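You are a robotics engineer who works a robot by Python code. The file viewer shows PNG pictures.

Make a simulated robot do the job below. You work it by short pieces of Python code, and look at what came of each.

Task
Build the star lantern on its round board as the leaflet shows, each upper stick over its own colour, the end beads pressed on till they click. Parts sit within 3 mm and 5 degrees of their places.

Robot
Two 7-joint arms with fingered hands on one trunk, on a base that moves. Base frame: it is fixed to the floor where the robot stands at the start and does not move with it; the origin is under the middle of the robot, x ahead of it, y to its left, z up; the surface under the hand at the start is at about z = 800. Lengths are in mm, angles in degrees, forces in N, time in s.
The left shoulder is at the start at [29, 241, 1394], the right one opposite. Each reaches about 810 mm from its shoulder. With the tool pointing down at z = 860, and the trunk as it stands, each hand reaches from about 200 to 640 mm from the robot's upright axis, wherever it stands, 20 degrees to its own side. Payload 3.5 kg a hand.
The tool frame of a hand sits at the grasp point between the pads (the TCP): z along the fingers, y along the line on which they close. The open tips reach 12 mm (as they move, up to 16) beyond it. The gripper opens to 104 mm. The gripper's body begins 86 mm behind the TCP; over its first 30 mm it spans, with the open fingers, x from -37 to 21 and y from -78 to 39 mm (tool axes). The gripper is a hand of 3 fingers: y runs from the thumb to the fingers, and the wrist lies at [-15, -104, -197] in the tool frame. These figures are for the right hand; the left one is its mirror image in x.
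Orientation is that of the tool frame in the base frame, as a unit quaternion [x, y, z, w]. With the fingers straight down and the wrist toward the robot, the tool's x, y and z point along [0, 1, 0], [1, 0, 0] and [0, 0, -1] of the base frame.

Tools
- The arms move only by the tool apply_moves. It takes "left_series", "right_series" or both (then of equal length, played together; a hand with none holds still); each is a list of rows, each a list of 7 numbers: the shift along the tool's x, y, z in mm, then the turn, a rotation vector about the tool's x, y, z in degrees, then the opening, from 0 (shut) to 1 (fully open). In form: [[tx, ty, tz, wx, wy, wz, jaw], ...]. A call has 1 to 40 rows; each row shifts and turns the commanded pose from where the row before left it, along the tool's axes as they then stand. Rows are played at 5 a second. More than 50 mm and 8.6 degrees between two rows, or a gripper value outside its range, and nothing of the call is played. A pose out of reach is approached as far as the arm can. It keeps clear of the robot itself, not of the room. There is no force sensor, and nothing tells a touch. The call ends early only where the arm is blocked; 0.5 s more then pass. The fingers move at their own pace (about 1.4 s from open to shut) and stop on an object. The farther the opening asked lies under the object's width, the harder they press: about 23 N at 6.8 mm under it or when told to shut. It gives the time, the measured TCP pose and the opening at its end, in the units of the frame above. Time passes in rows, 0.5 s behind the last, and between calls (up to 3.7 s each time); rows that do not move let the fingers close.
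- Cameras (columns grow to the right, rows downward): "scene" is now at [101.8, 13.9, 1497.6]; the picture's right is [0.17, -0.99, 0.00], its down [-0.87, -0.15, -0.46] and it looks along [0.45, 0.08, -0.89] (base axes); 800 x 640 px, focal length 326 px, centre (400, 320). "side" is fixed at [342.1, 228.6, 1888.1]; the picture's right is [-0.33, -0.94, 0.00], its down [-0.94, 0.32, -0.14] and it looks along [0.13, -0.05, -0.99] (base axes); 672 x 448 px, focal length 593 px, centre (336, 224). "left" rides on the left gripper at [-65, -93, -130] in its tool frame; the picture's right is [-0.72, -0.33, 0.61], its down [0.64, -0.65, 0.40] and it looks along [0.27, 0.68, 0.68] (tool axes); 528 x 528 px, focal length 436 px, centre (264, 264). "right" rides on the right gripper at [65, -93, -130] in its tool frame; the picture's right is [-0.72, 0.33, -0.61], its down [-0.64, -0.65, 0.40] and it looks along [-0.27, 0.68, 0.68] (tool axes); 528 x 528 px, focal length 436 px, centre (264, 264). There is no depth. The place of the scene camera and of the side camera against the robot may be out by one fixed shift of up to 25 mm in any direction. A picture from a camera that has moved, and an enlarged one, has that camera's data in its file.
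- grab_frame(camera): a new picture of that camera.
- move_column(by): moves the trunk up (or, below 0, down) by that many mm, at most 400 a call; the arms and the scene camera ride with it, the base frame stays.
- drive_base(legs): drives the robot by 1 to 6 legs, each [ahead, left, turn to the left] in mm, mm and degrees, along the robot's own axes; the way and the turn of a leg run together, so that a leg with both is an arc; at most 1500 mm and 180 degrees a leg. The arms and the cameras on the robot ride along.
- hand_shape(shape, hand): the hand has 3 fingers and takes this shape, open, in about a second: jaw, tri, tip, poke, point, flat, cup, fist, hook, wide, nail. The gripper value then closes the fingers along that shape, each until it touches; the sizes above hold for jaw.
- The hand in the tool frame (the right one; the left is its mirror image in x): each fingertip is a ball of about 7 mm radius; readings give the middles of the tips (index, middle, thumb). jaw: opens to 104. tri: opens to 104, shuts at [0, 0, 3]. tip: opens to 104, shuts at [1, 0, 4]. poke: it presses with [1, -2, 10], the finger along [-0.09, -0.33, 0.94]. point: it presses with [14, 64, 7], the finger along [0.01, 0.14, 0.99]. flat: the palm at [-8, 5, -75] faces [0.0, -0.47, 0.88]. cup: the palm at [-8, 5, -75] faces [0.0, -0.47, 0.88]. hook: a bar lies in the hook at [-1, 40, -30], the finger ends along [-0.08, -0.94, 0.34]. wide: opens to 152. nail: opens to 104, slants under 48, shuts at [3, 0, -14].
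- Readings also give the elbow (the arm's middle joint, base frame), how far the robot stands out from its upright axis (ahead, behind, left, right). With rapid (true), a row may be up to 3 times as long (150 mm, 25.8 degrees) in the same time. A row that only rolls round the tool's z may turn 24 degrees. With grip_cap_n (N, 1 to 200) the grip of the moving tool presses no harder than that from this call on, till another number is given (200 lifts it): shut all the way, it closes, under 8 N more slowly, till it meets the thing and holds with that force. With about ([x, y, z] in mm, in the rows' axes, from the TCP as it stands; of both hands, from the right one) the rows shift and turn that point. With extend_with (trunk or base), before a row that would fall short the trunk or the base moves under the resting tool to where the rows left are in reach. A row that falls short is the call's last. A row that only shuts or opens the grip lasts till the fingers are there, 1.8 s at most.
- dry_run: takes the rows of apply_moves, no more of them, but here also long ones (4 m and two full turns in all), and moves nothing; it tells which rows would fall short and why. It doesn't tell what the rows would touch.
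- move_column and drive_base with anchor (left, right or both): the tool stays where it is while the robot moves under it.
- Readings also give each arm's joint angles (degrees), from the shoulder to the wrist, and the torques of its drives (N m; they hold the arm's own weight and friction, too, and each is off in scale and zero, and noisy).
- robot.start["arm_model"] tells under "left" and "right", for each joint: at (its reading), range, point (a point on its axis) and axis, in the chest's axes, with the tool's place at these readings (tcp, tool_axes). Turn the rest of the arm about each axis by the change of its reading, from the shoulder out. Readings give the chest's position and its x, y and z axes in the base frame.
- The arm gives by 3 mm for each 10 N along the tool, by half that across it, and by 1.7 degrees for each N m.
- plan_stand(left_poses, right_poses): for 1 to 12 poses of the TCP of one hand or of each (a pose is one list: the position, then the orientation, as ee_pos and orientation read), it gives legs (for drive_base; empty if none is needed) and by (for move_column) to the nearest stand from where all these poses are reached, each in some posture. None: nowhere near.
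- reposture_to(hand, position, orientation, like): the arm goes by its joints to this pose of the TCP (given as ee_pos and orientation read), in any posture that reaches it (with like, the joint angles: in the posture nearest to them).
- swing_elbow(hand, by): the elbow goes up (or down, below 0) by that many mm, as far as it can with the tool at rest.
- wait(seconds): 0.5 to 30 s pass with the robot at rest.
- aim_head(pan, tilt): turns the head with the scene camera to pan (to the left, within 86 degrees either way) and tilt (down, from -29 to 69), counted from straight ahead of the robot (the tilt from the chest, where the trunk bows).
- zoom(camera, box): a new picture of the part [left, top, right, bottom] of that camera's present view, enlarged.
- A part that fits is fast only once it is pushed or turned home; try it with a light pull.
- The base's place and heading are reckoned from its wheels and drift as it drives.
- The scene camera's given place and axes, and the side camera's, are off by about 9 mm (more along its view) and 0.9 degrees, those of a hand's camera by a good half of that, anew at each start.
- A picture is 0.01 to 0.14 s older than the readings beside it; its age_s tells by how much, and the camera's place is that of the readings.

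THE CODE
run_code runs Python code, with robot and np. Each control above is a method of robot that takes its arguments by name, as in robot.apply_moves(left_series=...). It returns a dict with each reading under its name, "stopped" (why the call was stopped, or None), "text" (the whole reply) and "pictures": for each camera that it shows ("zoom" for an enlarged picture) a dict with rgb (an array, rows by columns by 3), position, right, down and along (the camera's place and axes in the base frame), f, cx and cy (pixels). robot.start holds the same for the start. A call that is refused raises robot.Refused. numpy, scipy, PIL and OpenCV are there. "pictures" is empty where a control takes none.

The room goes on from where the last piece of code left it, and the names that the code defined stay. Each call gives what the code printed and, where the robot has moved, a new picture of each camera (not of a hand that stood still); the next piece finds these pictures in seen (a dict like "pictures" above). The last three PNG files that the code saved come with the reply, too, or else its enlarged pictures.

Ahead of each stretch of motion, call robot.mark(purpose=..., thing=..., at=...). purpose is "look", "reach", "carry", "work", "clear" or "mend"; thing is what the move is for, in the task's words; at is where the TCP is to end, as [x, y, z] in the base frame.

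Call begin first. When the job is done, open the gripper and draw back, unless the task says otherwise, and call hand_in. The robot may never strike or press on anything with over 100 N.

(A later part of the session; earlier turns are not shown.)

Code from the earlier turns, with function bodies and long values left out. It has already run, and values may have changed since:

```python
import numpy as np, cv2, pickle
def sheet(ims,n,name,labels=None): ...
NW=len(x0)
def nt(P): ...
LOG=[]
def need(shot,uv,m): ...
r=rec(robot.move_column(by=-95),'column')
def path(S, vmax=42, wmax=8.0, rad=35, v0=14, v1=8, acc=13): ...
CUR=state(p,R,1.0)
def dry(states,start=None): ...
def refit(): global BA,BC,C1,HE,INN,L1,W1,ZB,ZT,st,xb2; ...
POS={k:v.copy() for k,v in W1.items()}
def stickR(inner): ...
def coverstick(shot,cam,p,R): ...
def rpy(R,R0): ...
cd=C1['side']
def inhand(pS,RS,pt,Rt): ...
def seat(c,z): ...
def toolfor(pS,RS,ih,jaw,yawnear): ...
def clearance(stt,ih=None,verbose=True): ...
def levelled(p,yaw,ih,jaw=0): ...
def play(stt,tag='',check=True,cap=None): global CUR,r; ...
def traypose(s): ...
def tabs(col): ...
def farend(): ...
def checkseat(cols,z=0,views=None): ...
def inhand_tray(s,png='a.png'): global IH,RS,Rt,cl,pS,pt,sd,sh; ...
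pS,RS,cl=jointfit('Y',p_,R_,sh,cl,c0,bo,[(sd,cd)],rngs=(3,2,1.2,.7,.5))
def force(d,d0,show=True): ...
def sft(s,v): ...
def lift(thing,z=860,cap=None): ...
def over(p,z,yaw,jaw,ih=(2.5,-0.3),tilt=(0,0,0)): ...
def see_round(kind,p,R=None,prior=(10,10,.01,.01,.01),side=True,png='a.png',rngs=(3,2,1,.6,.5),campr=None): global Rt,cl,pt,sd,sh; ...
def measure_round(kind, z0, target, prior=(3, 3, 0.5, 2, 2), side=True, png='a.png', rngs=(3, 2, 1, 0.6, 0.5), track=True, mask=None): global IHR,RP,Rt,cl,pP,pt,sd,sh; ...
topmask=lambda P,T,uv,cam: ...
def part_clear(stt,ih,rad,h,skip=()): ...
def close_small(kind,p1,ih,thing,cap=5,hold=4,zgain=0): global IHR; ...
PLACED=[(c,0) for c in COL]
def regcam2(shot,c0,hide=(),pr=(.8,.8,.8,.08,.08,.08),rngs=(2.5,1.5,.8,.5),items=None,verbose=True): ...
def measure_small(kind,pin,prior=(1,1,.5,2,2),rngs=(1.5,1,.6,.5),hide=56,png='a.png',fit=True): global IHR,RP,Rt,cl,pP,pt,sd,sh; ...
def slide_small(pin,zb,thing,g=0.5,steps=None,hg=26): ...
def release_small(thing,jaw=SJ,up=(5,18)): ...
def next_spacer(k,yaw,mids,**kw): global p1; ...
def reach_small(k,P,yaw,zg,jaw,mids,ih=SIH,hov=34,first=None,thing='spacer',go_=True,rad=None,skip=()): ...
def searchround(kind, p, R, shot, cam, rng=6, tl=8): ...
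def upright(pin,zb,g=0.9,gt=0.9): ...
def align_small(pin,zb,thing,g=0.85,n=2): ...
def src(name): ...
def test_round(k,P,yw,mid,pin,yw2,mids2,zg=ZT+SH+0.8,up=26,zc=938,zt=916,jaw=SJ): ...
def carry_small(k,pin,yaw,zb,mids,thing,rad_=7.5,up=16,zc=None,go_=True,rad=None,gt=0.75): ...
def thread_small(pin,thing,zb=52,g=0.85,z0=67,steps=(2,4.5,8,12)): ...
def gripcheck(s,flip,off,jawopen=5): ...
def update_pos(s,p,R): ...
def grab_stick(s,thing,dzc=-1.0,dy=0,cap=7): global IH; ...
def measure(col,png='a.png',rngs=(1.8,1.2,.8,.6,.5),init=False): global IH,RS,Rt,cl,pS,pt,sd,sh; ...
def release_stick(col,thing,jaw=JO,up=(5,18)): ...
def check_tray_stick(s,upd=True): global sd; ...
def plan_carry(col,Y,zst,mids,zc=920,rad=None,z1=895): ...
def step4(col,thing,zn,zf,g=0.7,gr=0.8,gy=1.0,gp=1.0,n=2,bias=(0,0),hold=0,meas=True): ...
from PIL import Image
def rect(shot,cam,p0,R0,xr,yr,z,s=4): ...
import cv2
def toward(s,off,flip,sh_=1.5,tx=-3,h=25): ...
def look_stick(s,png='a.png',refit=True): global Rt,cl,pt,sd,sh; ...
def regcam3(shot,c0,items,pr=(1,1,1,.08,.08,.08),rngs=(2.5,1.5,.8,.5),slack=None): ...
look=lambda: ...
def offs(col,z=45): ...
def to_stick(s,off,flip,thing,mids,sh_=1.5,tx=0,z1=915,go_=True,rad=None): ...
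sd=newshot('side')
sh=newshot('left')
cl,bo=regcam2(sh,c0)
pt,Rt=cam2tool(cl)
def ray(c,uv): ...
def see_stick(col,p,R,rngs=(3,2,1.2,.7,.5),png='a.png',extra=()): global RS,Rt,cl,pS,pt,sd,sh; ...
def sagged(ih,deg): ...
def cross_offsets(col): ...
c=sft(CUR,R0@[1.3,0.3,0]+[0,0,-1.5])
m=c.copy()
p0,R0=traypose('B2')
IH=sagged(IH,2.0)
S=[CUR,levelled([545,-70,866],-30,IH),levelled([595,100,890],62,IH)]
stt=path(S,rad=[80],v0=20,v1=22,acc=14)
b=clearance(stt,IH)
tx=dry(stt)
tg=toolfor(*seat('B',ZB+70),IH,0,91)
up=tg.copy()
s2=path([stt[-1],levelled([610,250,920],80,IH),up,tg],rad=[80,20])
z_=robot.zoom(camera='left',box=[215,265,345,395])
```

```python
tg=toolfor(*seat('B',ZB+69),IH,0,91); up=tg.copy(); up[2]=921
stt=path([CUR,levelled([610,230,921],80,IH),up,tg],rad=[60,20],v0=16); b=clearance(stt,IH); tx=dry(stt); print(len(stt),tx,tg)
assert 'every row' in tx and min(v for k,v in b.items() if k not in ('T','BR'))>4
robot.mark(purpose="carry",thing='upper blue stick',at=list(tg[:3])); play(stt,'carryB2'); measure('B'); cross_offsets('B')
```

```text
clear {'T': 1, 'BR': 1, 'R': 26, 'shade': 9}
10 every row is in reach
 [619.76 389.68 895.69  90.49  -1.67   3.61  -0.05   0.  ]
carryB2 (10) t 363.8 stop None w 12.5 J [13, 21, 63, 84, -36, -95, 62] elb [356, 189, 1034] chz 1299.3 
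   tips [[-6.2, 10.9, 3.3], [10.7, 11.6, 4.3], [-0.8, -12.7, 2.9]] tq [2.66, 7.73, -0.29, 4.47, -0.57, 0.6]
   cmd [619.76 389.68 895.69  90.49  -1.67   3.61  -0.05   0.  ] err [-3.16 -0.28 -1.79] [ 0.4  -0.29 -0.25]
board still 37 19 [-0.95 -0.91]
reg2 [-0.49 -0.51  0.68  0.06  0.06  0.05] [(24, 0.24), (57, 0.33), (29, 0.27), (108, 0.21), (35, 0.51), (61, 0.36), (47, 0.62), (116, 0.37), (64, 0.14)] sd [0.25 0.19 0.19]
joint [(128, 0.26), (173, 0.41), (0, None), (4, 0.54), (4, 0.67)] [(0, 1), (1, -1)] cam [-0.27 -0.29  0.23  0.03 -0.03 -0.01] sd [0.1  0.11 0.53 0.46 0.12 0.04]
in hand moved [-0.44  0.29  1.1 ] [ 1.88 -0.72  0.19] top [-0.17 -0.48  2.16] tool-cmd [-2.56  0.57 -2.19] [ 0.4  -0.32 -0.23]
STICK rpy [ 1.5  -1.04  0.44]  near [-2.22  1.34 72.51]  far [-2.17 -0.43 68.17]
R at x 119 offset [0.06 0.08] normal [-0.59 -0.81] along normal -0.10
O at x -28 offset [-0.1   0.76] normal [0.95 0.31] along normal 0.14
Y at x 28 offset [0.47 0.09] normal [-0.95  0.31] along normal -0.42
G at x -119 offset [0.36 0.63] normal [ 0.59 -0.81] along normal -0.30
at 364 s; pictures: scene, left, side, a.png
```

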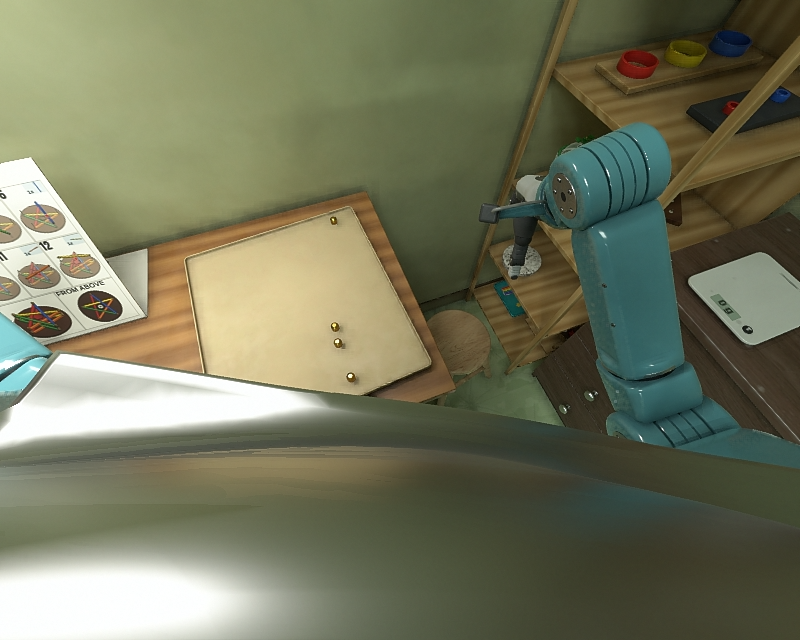

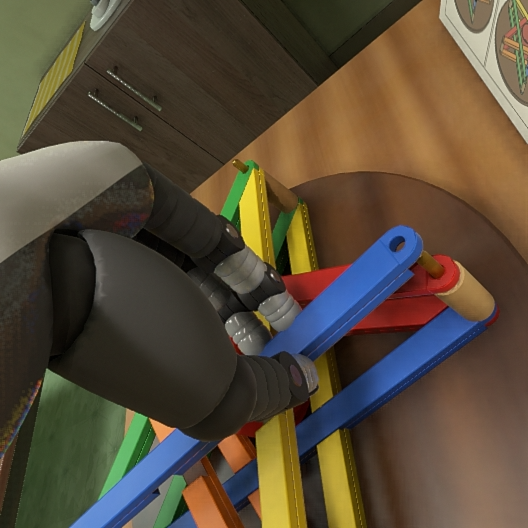

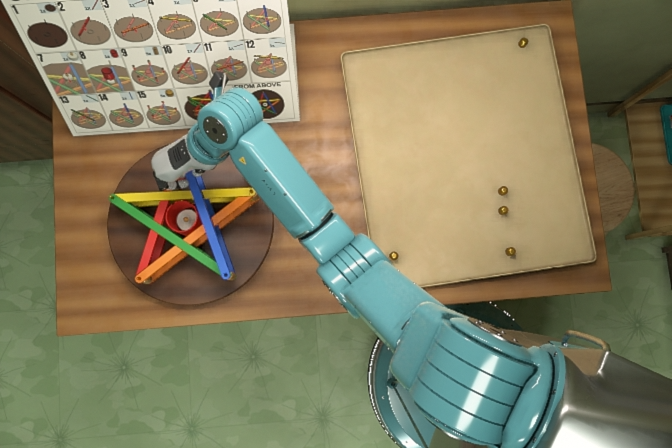

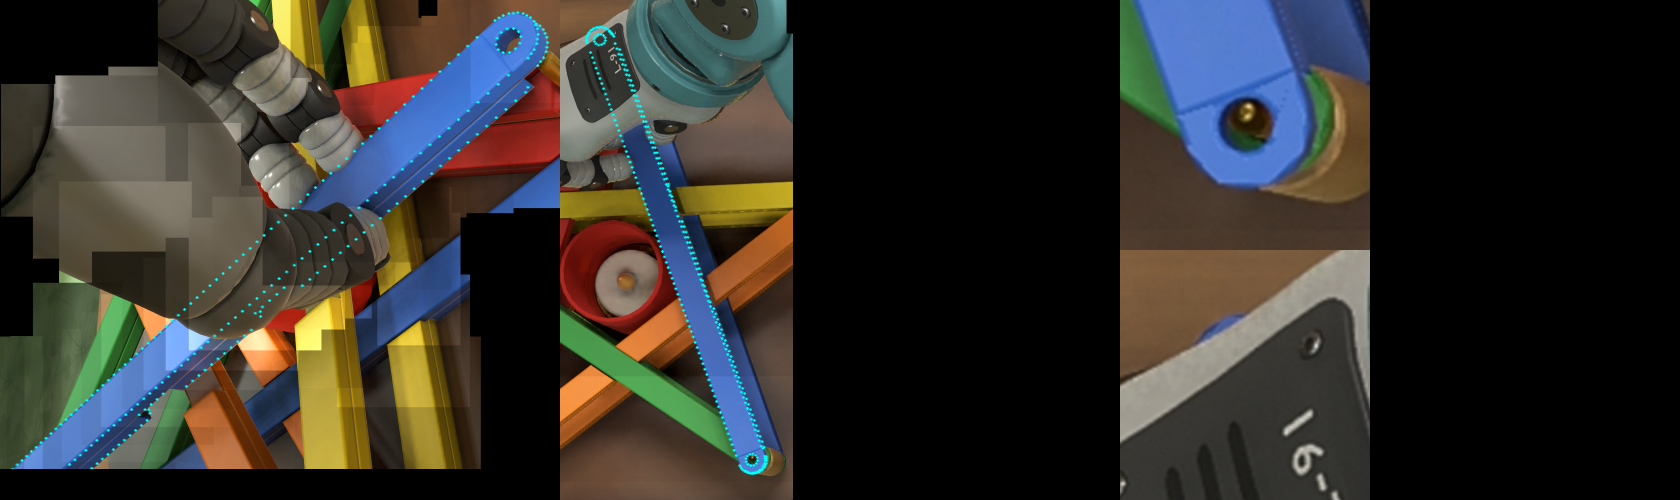

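```python
step4('B','upper blue stick',66.6,67.0,g=0.65,gr=0.7,n=2,bias=(0,0.2))
```

```text
step (2) t 364.3 stop None w 12.5 J [14, 22, 63, 82, -36, -95, 62] elb [359, 190, 1034] chz 1299.3 
   tips [[-6.2, 10.9, 3.3], [10.7, 11.6, 4.3], [-0.8, -12.7, 2.9]] tq [3.51, 7.54, -0.05, 4.51, -0.51, 0.36]
   cmd [621.35 389.37 890.91  90.03  -0.61   4.74  -0.03   0.  ] err [-3.15  0.63 -1.11] [ 0.16 -0.5  -0.28]
board still 36 22 [-0.99 -0.94]
reg2 [-0.17 -0.02  0.49  0.05  0.05 -0.02] [(17, 0.32), (49, 0.26), (26, 0.26), (108, 0.21), (35, 0.62), (56, 0.37), (51, 0.46), (102, 0.29), (65, 0.12)] sd [0.25 0.22 0.19]
joint [(129, 0.25), (161, 0.41), (0, None), (4, 0.49), (4, 0.78)] [(0, 1), (1, -1)] cam [-0.3  -0.1   0.29  0.01 -0.03 -0.  ] sd [0.11 0.15 0.59 0.5  0.12 0.05]
in hand moved [ 0.05 -0.15 -0.23] [-0.37  0.17  0.06] top [-0.16 -0.5   2.11] tool-cmd [-2.83  0.85 -1.39] [ 0.16 -0.49 -0.23]
STICK rpy [0.31 0.09 0.04]  near [-1.03  0.74 67.45]  far [-1.03  0.58 67.84]
at 364 s; pictures: scene, left, side, a.png
```

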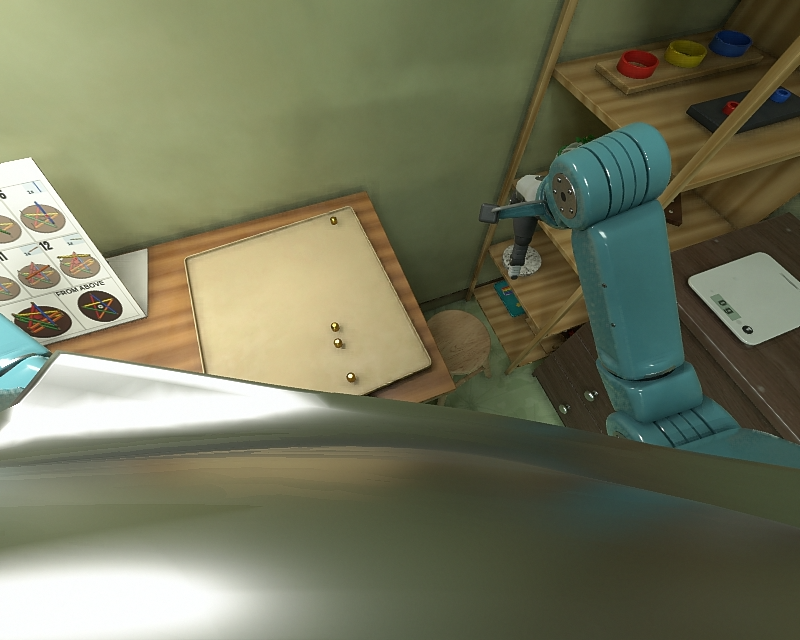

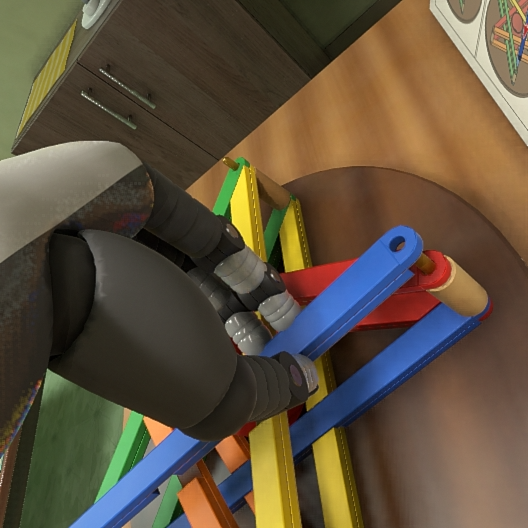

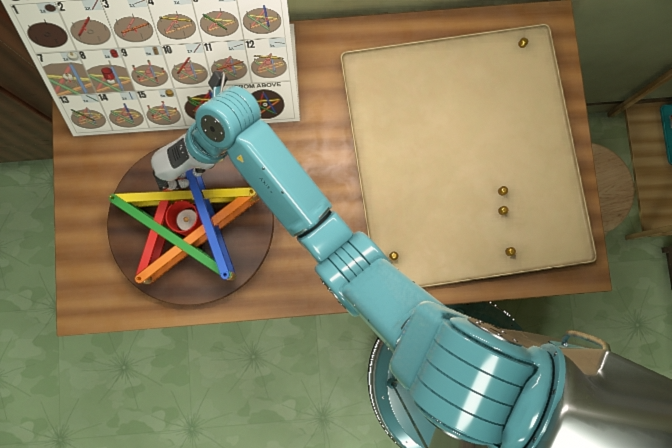

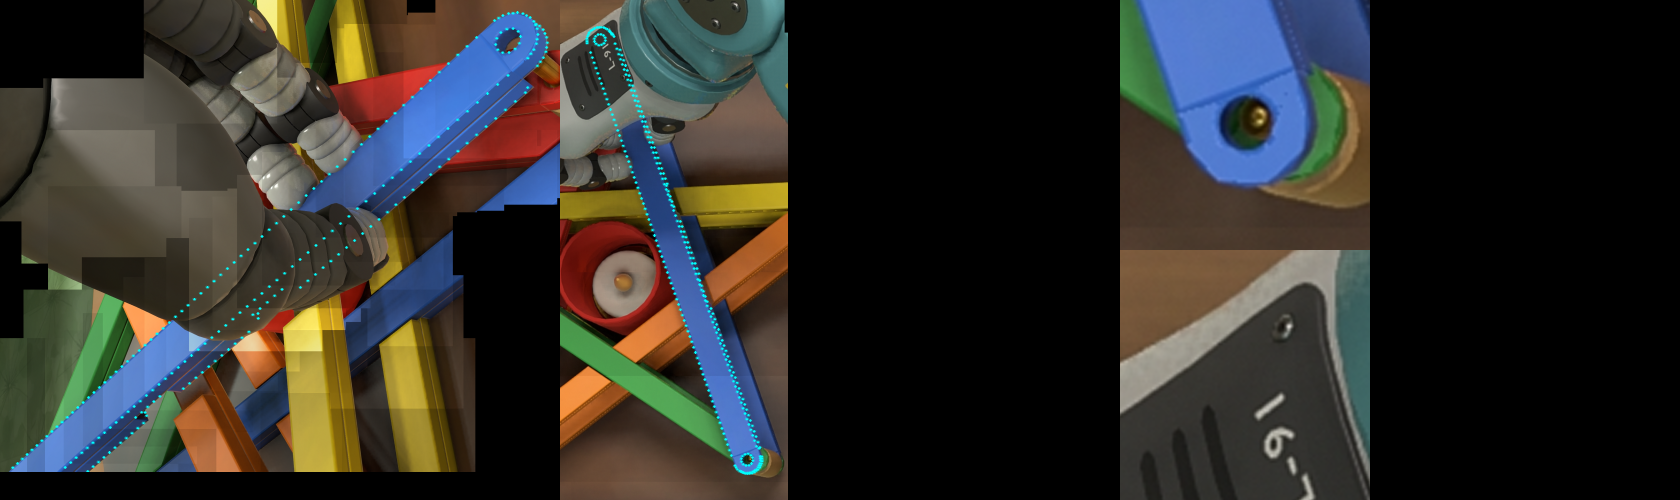

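```python
step4('B','upper blue stick',61.3,61.3,g=0.65,gr=0.0,gy=0.5,n=3,bias=(0.1,0.3))
```

```text
step (3) t 365.4 stop None w 12.4 J [14, 22, 63, 81, -36, -94, 63] elb [362, 187, 1035] chz 1299.3 
   tips [[-6.2, 10.9, 3.3], [10.7, 11.6, 4.3], [-0.8, -12.7, 2.9]] tq [2.82, 7.51, -0.02, 4.96, -0.48, 0.77]
   cmd [622.07 389.11 884.67  90.02  -0.61   4.65  -0.02   0.  ] err [-2.87  2.09 -0.57] [ 0.16 -0.4  -0.19]
board still 33 12 [-0.91 -0.24]
reg2 [ 0.19  0.29  0.49 -0.03  0.09 -0.03] [(22, 0.78), (46, 0.28), (25, 0.24), (100, 0.15), (29, 0.43), (56, 0.35), (49, 0.45), (95, 0.27), (73, 0.15)] sd [0.22 0.21 0.2 ]
joint [(132, 0.31), (162, 0.43), (0, None)] [] cam [-0.3  -0.29  0.34  0.03 -0.03  0.  ] sd [0.12 0.14 0.59 0.51 0.12 0.05]
in hand moved [ 0.24 -0.28 -0.46] [-0.22  0.28  0.02] top [-0.14 -0.71  1.94] tool-cmd [-2.11  1.63 -1.49] [ 0.21 -0.44 -0.18]
STICK rpy [ 0.04  0.34 -0.01]  near [ 0.24  0.96 61.04]  far [ 0.25  1.   62.44]
at 365 s; pictures: scene, left, side, a.png
```

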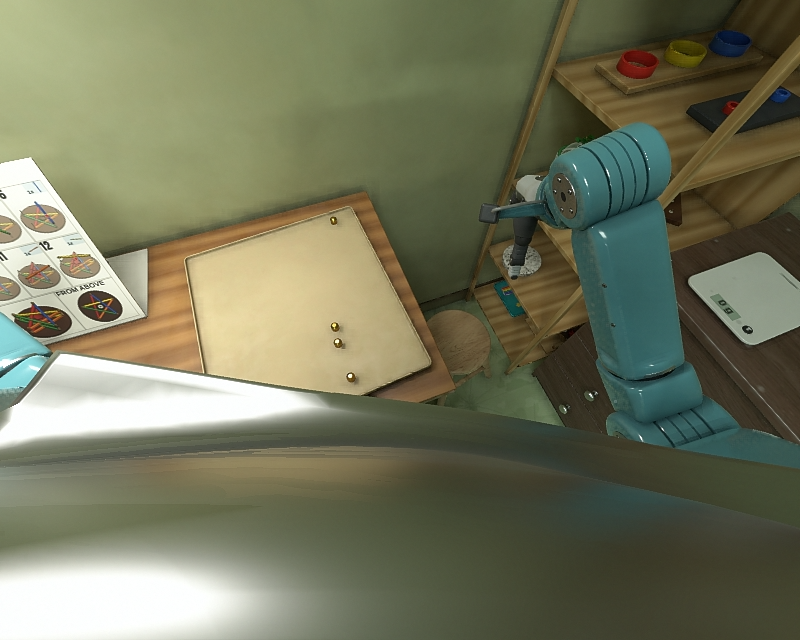

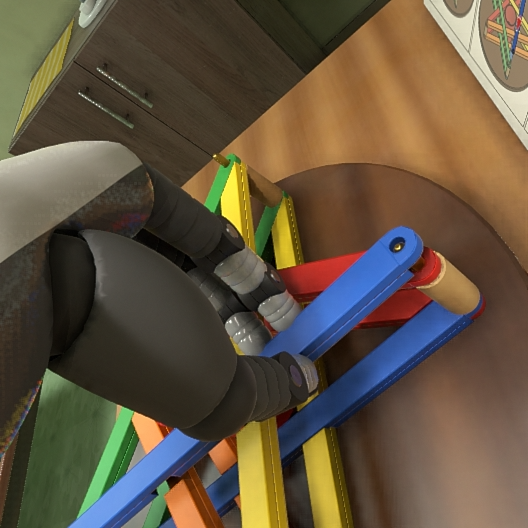

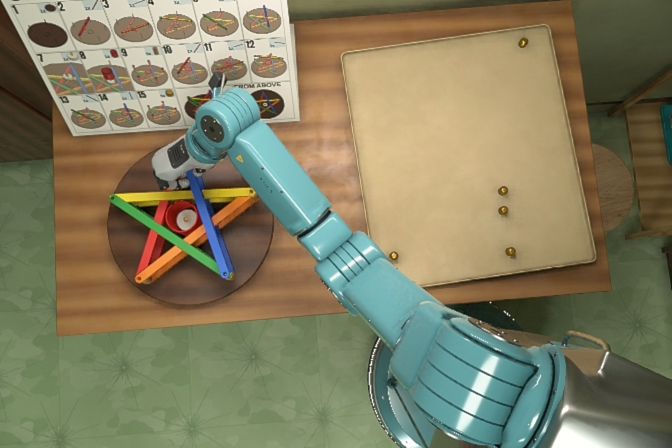

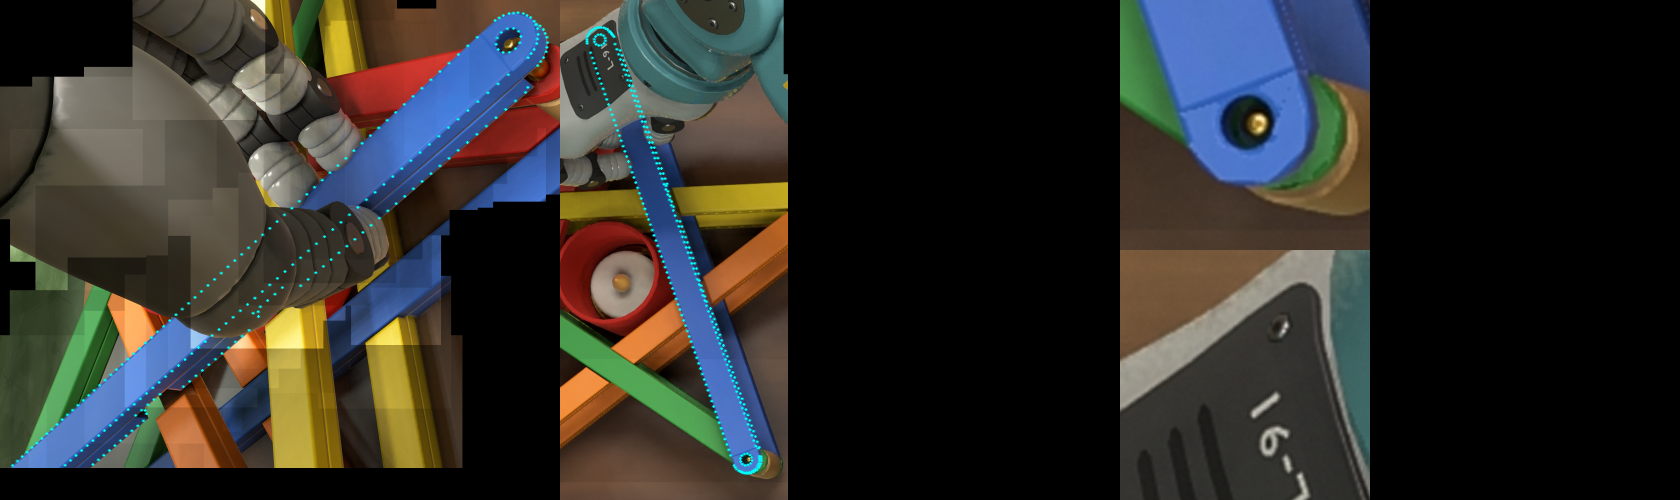

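```python
step4('B','upper blue stick',56.5,56.8,g=1.0,gr=0.0,gy=0.0,gp=0.8,n=3,bias=(0.15,0.1))
```

```text
step (3) t 366.4 stop None w 13.9 J [14, 22, 63, 80, -36, -93, 63] elb [357, 188, 1035] chz 1299.3 
   tips [[-5.4, 10.8, 2.7], [10.6, 11.4, 2.8], [-0.8, -12.7, 2.9]] tq [3.2, 7.12, -0.47, 4.69, -0.44, 0.56]
   cmd [621.96 388.24 879.87  90.02  -0.61   4.43  -0.02   0.  ] err [-1.66  1.56 -2.27] [ 0.17 -0.19 -0.3 ]
board still 33 18 [-0.67  0.16]
reg2 [-1.06 -0.02  0.3   0.01  0.09 -0.05] [(21, 1.12), (41, 0.25), (15, 0.18), (89, 0.23), (23, 0.46), (59, 0.26), (54, 0.52), (90, 0.29), (84, 0.13)] sd [0.23 0.2  0.21]
joint [(133, 0.37), (178, 0.43), (0, None)] [] cam [-0.36 -0.2   0.39  0.03 -0.03  0.  ] sd [0.12 0.1  0.58 0.45 0.13 0.04]
in hand moved [-0.06  0.37  0.15] [ 3.   -0.31  0.01] top [-0.14 -0.86  1.78] tool-cmd [-1.98  1.69 -2.26] [ 0.2  -0.22 -0.21]
STICK rpy [3.05 0.04 0.03]  near [ 0.28  0.3  55.94]  far [ 0.28  0.18 56.1 ]
at 366 s; pictures: scene, left, side, a.png
```

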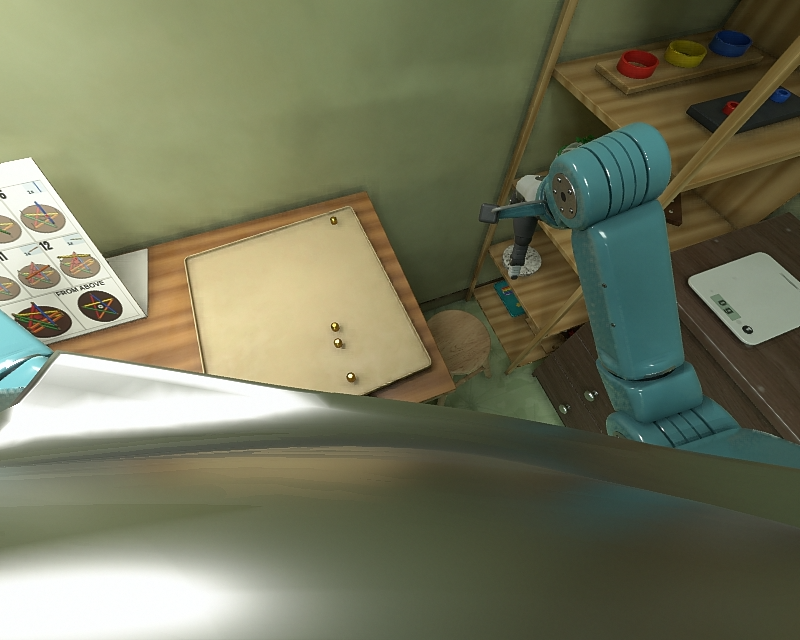

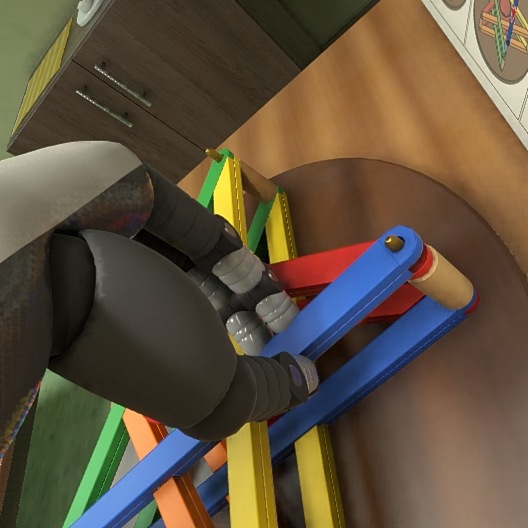

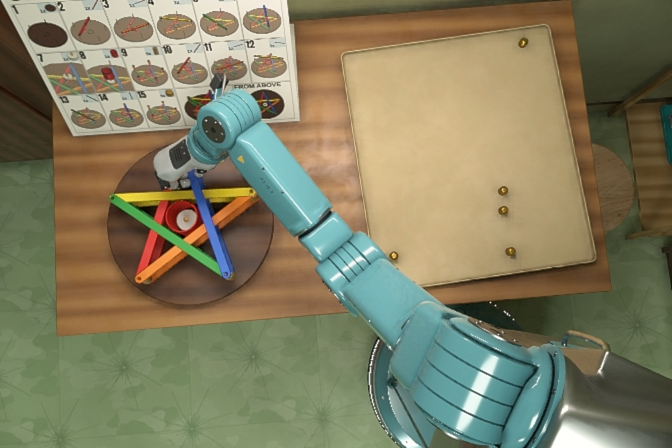

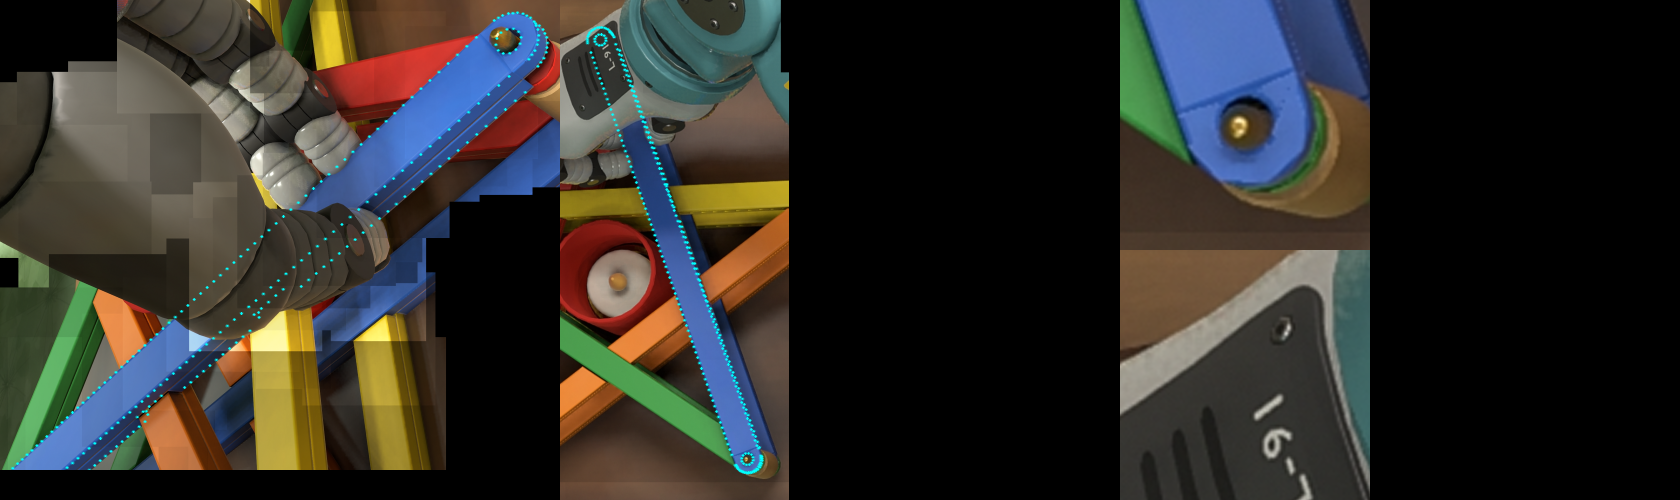

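```python
step4('B','upper blue stick',51.5,51.5,g=0.7,gr=0.7,gy=0.0,gp=0.5,n=3,bias=(0.25,0.4))
```

```text
step (3) t 367.1 stop None w 13.8 J [14, 22, 64, 79, -34, -93, 62] elb [364, 188, 1037] chz 1299.6 
   tips [[-5.4, 10.8, 2.7], [10.6, 11.4, 2.8], [1.0, -12.8, 2.0]] tq [3.5, 6.83, -0.49, 3.82, -0.08, 0.14]
   cmd [621.93 388.59 875.37  90.02   1.52   4.39   0.06   0.  ] err [-2.43  1.31 -0.57] [-0.03 -0.15 -0.04]
board still 28 29 [0.02 0.09]
reg2 [-0.68  0.19  0.52 -0.05  0.15 -0.11] [(27, 0.98), (35, 0.2), (14, 0.19), (91, 0.2), (23, 0.46), (49, 0.26), (60, 0.61), (85, 0.55), (77, 0.4)] sd [0.21 0.19 0.21]
joint [(131, 0.3), (154, 0.4), (0, None)] [] cam [-0.35 -0.32  0.34  0.03 -0.03  0.  ] sd [0.13 0.15 0.56 0.49 0.14 0.05]
in hand moved [ 0.36 -0.81 -2.95] [-2.55  1.64  0.05] top [-0.04 -1.12  0.56] tool-cmd [-2.13  1.31 -1.17] [ 0.24 -0.29 -0.13]
STICK rpy [-1.67  1.59  0.02]  near [ 0.05 -0.47 52.23]  far [ 0.14 -0.46 58.81]
at 367 s; pictures: scene, left, side, a.png
```

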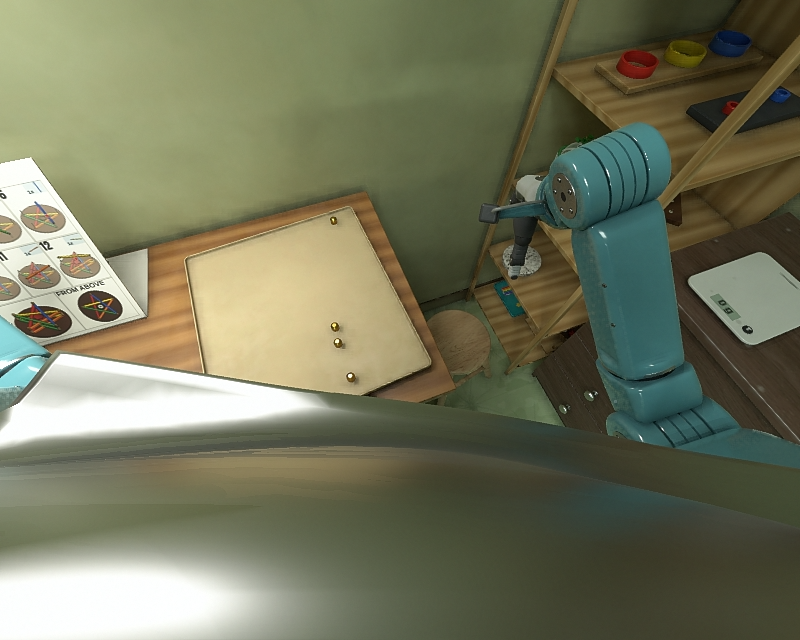

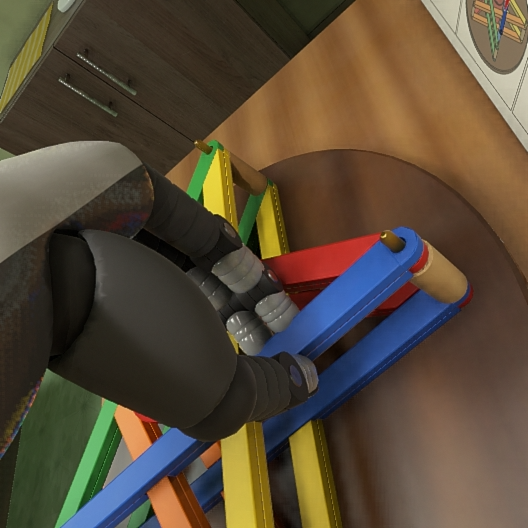

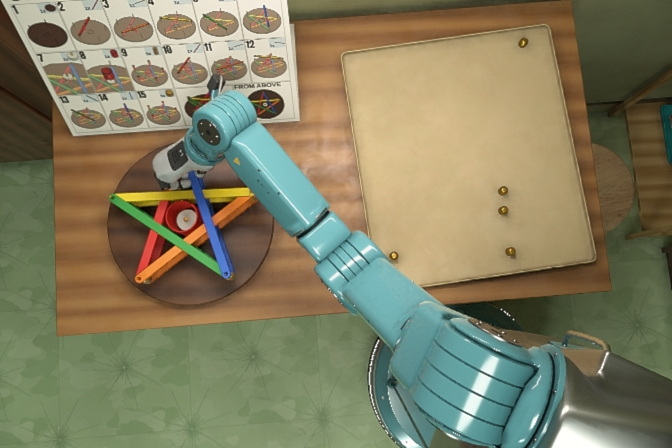

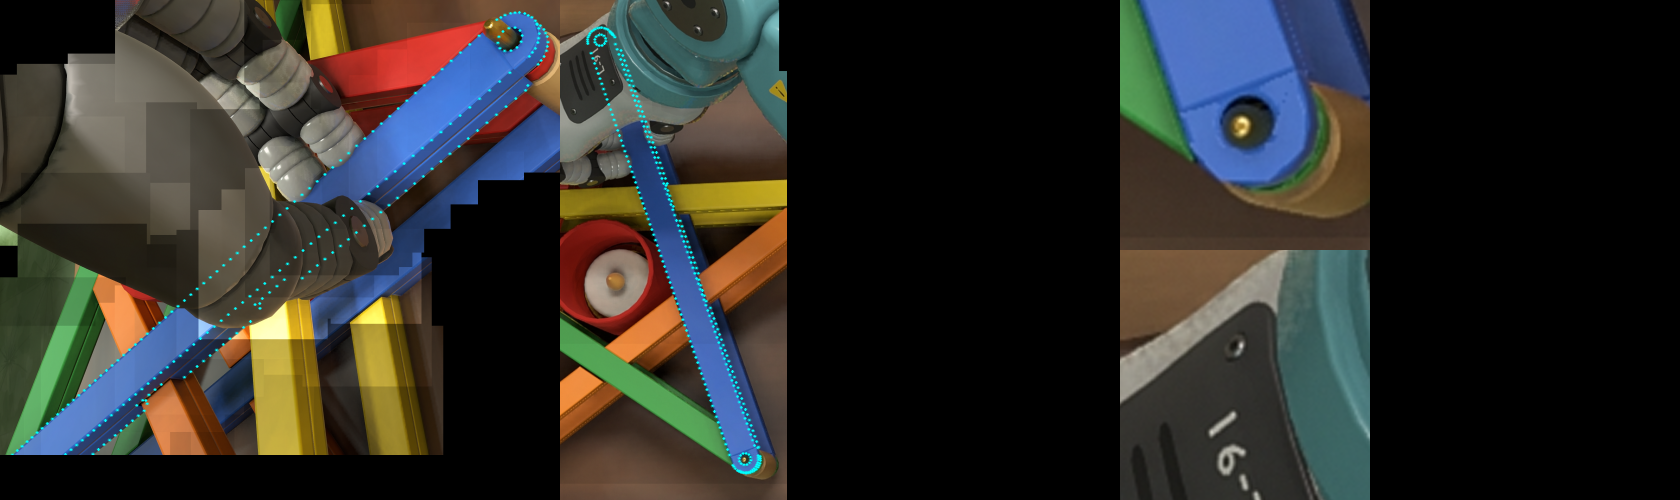

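```python
yv=seat('B',ZB)[1][:,1]; force(LOG[-1],LOG[-3])
rows=[sft(CUR,yv*0.5+[0,0,1.2]),sft(CUR,yv*1.2+[0,0,1.0]),sft(CUR,yv*1.3+[0,0,0.0])]
robot.mark(purpose="carry",thing='upper blue stick',at=list(rows[-1][:3])); play(rows,'ease',check=False); force(LOG[-1],LOG[-4]); measure('B')
```

```text
force on hand [1.55 2.82 0.34] sd [0.5  0.7  0.96] res [ 0.34  0.9  -0.18 -0.64  0.   -0.07  0.01]
ease (3) t 367.9 stop None w 13.8 J [14, 22, 64, 79, -34, -93, 62] elb [363, 188, 1036] chz 1299.6 
   tips [[-5.4, 10.8, 2.7], [10.6, 11.4, 2.8], [-0.1, -13.4, 2.3]] tq [3.52, 7.73, -0.24, 4.42, -0.45, 0.64]
   cmd [621.92 389.89 875.37  90.02   1.52   4.39   0.06   0.  ] err [-2.22  0.51 -0.87] [ 0.09 -0.03 -0.15]
force on hand [ 0.29  0.66 -0.17] sd [0.5  0.7  0.96] res [ 0.57  0.46 -0.13 -0.51 -0.05 -0.02 -0.  ]
board still 27 27 [-0.02  0.08]
reg2 [-0.25  0.34 -0.15 -0.05  0.2  -0.02] [(28, 0.8), (35, 0.21), (13, 0.17), (95, 0.25), (23, 0.52), (55, 0.29), (56, 0.66), (85, 0.56), (77, 0.49)] sd [0.22 0.19 0.21]
joint [(131, 0.25), (155, 0.39), (0, None)] [] cam [-0.36 -0.38  0.37  0.04 -0.03  0.01] sd [0.13 0.14 0.57 0.51 0.14 0.05]
in hand moved [ 0.18 -0.14 -0.4 ] [ 0.57  0.46 -0.08] top [-0.04 -1.44  0.65] tool-cmd [-1.75  0.5  -1.16] [ 0.31 -0.14 -0.13]
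STICK rpy [-1.17  2.19 -0.07]  near [ 0.26 -0.35 51.57]  far [ 0.44  0.03 60.66]
at 368 s; pictures: scene, side, a.png
```

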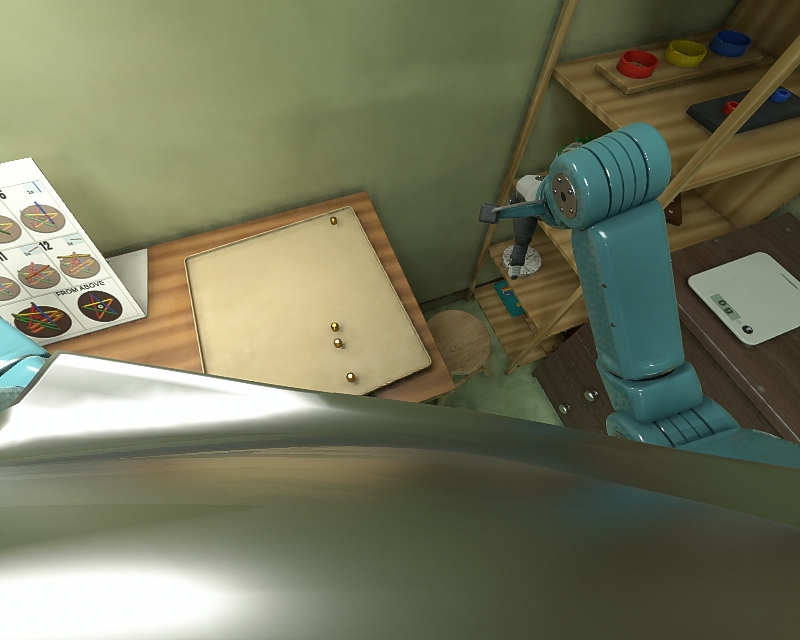

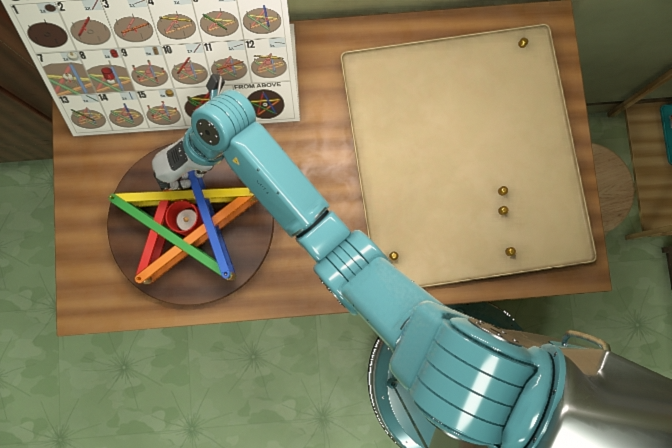

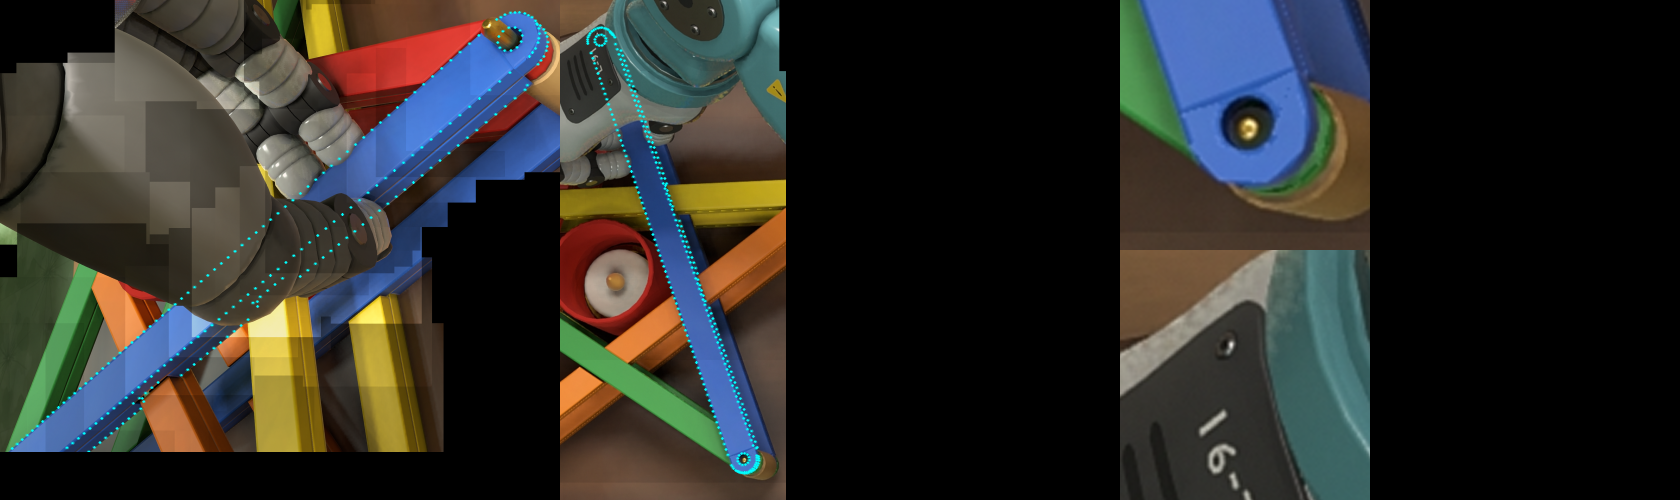

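```python
pb,Rb=seat('B',ZB)
for c,z in PLACED[5:]: coverstick(sd,cd,*seat(c,ZB+z))
checkseat('ROYG',45)
ims=[]
for xc in (28,-28):
    im=rect(sd,cd,pb,Rb,(xc-20,xc+20),(-18,18),55,s=18).copy()
    for y in range(-15,16,1): cv2.line(im,(0,int((18-y)*18)),(14 if y%5 else 26,int((18-y)*18)),(0,255,255),1)
    for y in (-7,7): cv2.line(im,(0,int((18-y)*18)),(60,int((18-y)*18)),(255,255,255),1)
    ims.append(im)
P=pb+Rb@[28,-7,55]; need(sh,cl.proj(P),330); ims.append(np.array(sh.crop(cl.proj(P),324,1.0)))
sheet(ims,3,'a.png'); print(NW if 'NW' in globals() else None)
```

```text
R 115 [array([ 0.61,  0.35, -0.  ]), array([ 0.61, -1.35,  0.  ])]
O 182 [array([-0.88,  0.36,  0.03]), array([-0.88,  0.24,  0.01])]
Y 181 [array([-0.1 , -0.84,  0.01]), array([-0.1 , -0.49,  0.  ])]
G 218 [array([-0.93, -0.13, -0.03]), array([-0.93, -0.33,  0.01])]
61
at 368 s; pictures: none, as the robot has not moved
```

```python
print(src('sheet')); print([type(i) for i in ims],[i.shape for i in ims])
Image.fromarray(np.concatenate([i[:648,:720].astype(np.uint8) for i in ims],1)).save('c.png')
```

```text
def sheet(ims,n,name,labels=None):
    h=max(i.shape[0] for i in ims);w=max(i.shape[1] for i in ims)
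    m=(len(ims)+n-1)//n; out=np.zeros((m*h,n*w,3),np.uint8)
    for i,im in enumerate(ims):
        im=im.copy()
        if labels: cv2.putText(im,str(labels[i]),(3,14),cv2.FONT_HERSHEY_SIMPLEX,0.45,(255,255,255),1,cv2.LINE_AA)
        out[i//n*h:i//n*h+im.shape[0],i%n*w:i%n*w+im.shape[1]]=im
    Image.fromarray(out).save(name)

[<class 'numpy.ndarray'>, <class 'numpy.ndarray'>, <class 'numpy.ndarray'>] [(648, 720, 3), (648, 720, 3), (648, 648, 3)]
at 368 s; pictures: none, as the robot has not moved
```

View /tmp/nonexistent

```text
The path /tmp/nonexistent does not exist. Please provide a valid path.
```

```python
import os; print(os.getcwd(),os.path.getsize('c.png'))
Image.fromarray(np.concatenate([i[:648,:720].astype(np.uint8) for i in ims[:2]],1)).save('d.png'); Image.fromarray(ims[2]).save('e.png')
```

```text
/workdir/runs/start0 938484
at 368 s; pictures: d.png, e.png
```

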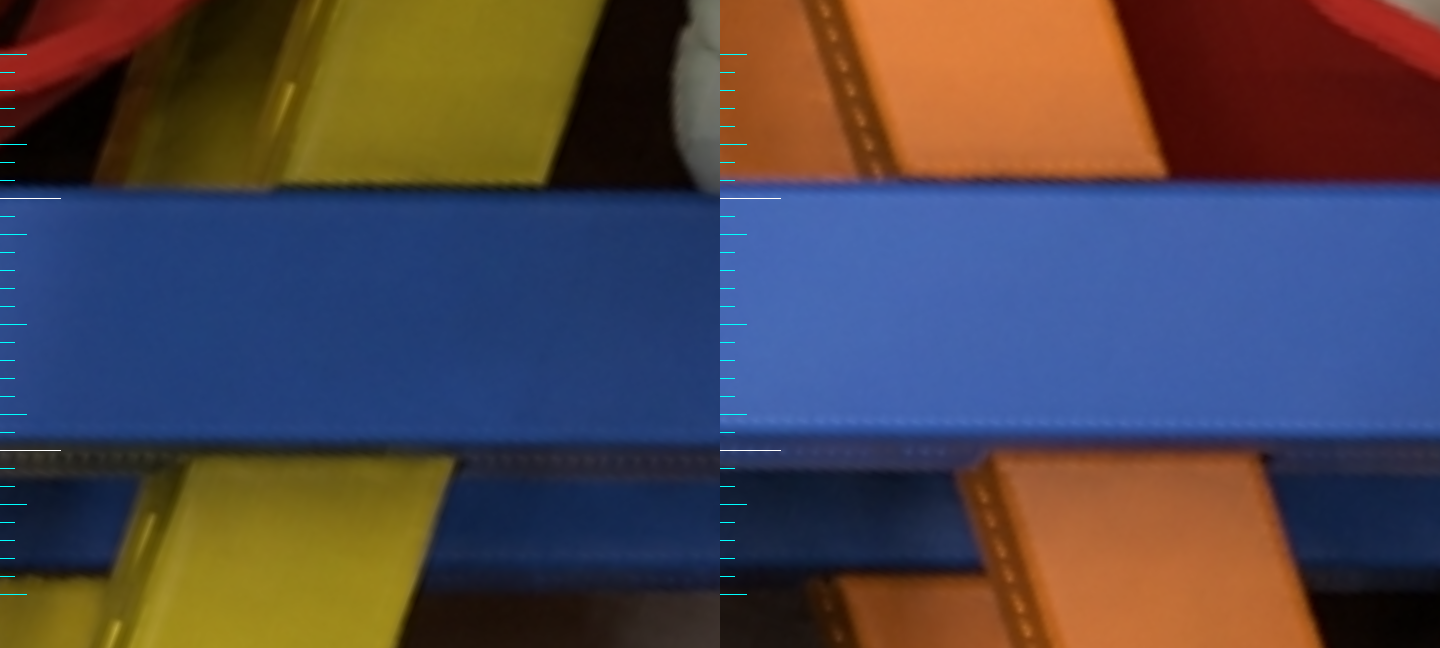

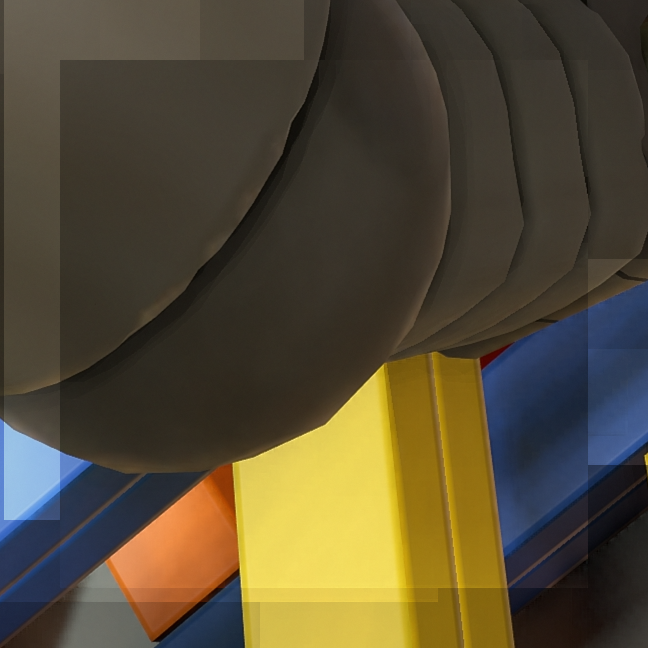

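```python
step4('B','upper blue stick',55.3,58.5,g=1.1,gr=0.6,gy=0.0,gp=0.3,n=2,bias=(0.15,0.6))
```

```text
step (2) t 368.8 stop None w 12.6 J [14, 22, 64, 80, -34, -92, 62] elb [362, 189, 1034] chz 1299.6 
   tips [[-5.4, 10.8, 2.7], [11.3, 10.7, 3.0], [0.2, -13.5, 2.9]] tq [2.98, 8.15, -0.29, 5.28, -0.66, 0.95]
   cmd [621.69 390.76 877.71  90.     0.82   3.97   0.03   0.  ] err [-1.49 -0.36 -1.81] [ 0.33 -0.07 -0.13]
board still 27 29 [0.  0.1]
reg2 [-0.97 -0.03  0.35 -0.05  0.09 -0.02] [(25, 0.68), (38, 0.21), (17, 0.15), (91, 0.26), (22, 0.51), (49, 0.25), (52, 0.53), (86, 0.39), (79, 0.23)] sd [0.22 0.19 0.21]
joint [(129, 0.31), (177, 0.47), (0, None)] [] cam [-0.36 -0.38  0.4   0.04 -0.03  0.01] sd [0.13 0.12 0.58 0.51 0.14 0.05]
in hand moved [0.29 0.16 0.58] [2.46 0.34 0.1 ] top [-0.07 -1.59  1.61] tool-cmd [-1.2   0.33 -2.66] [ 0.35 -0.14 -0.14]
STICK rpy [ 1.94  2.11 -0.  ]  near [ 0.33  0.59 51.53]  far [ 0.49  0.45 60.29]
at 369 s; pictures: scene, side, a.png
```

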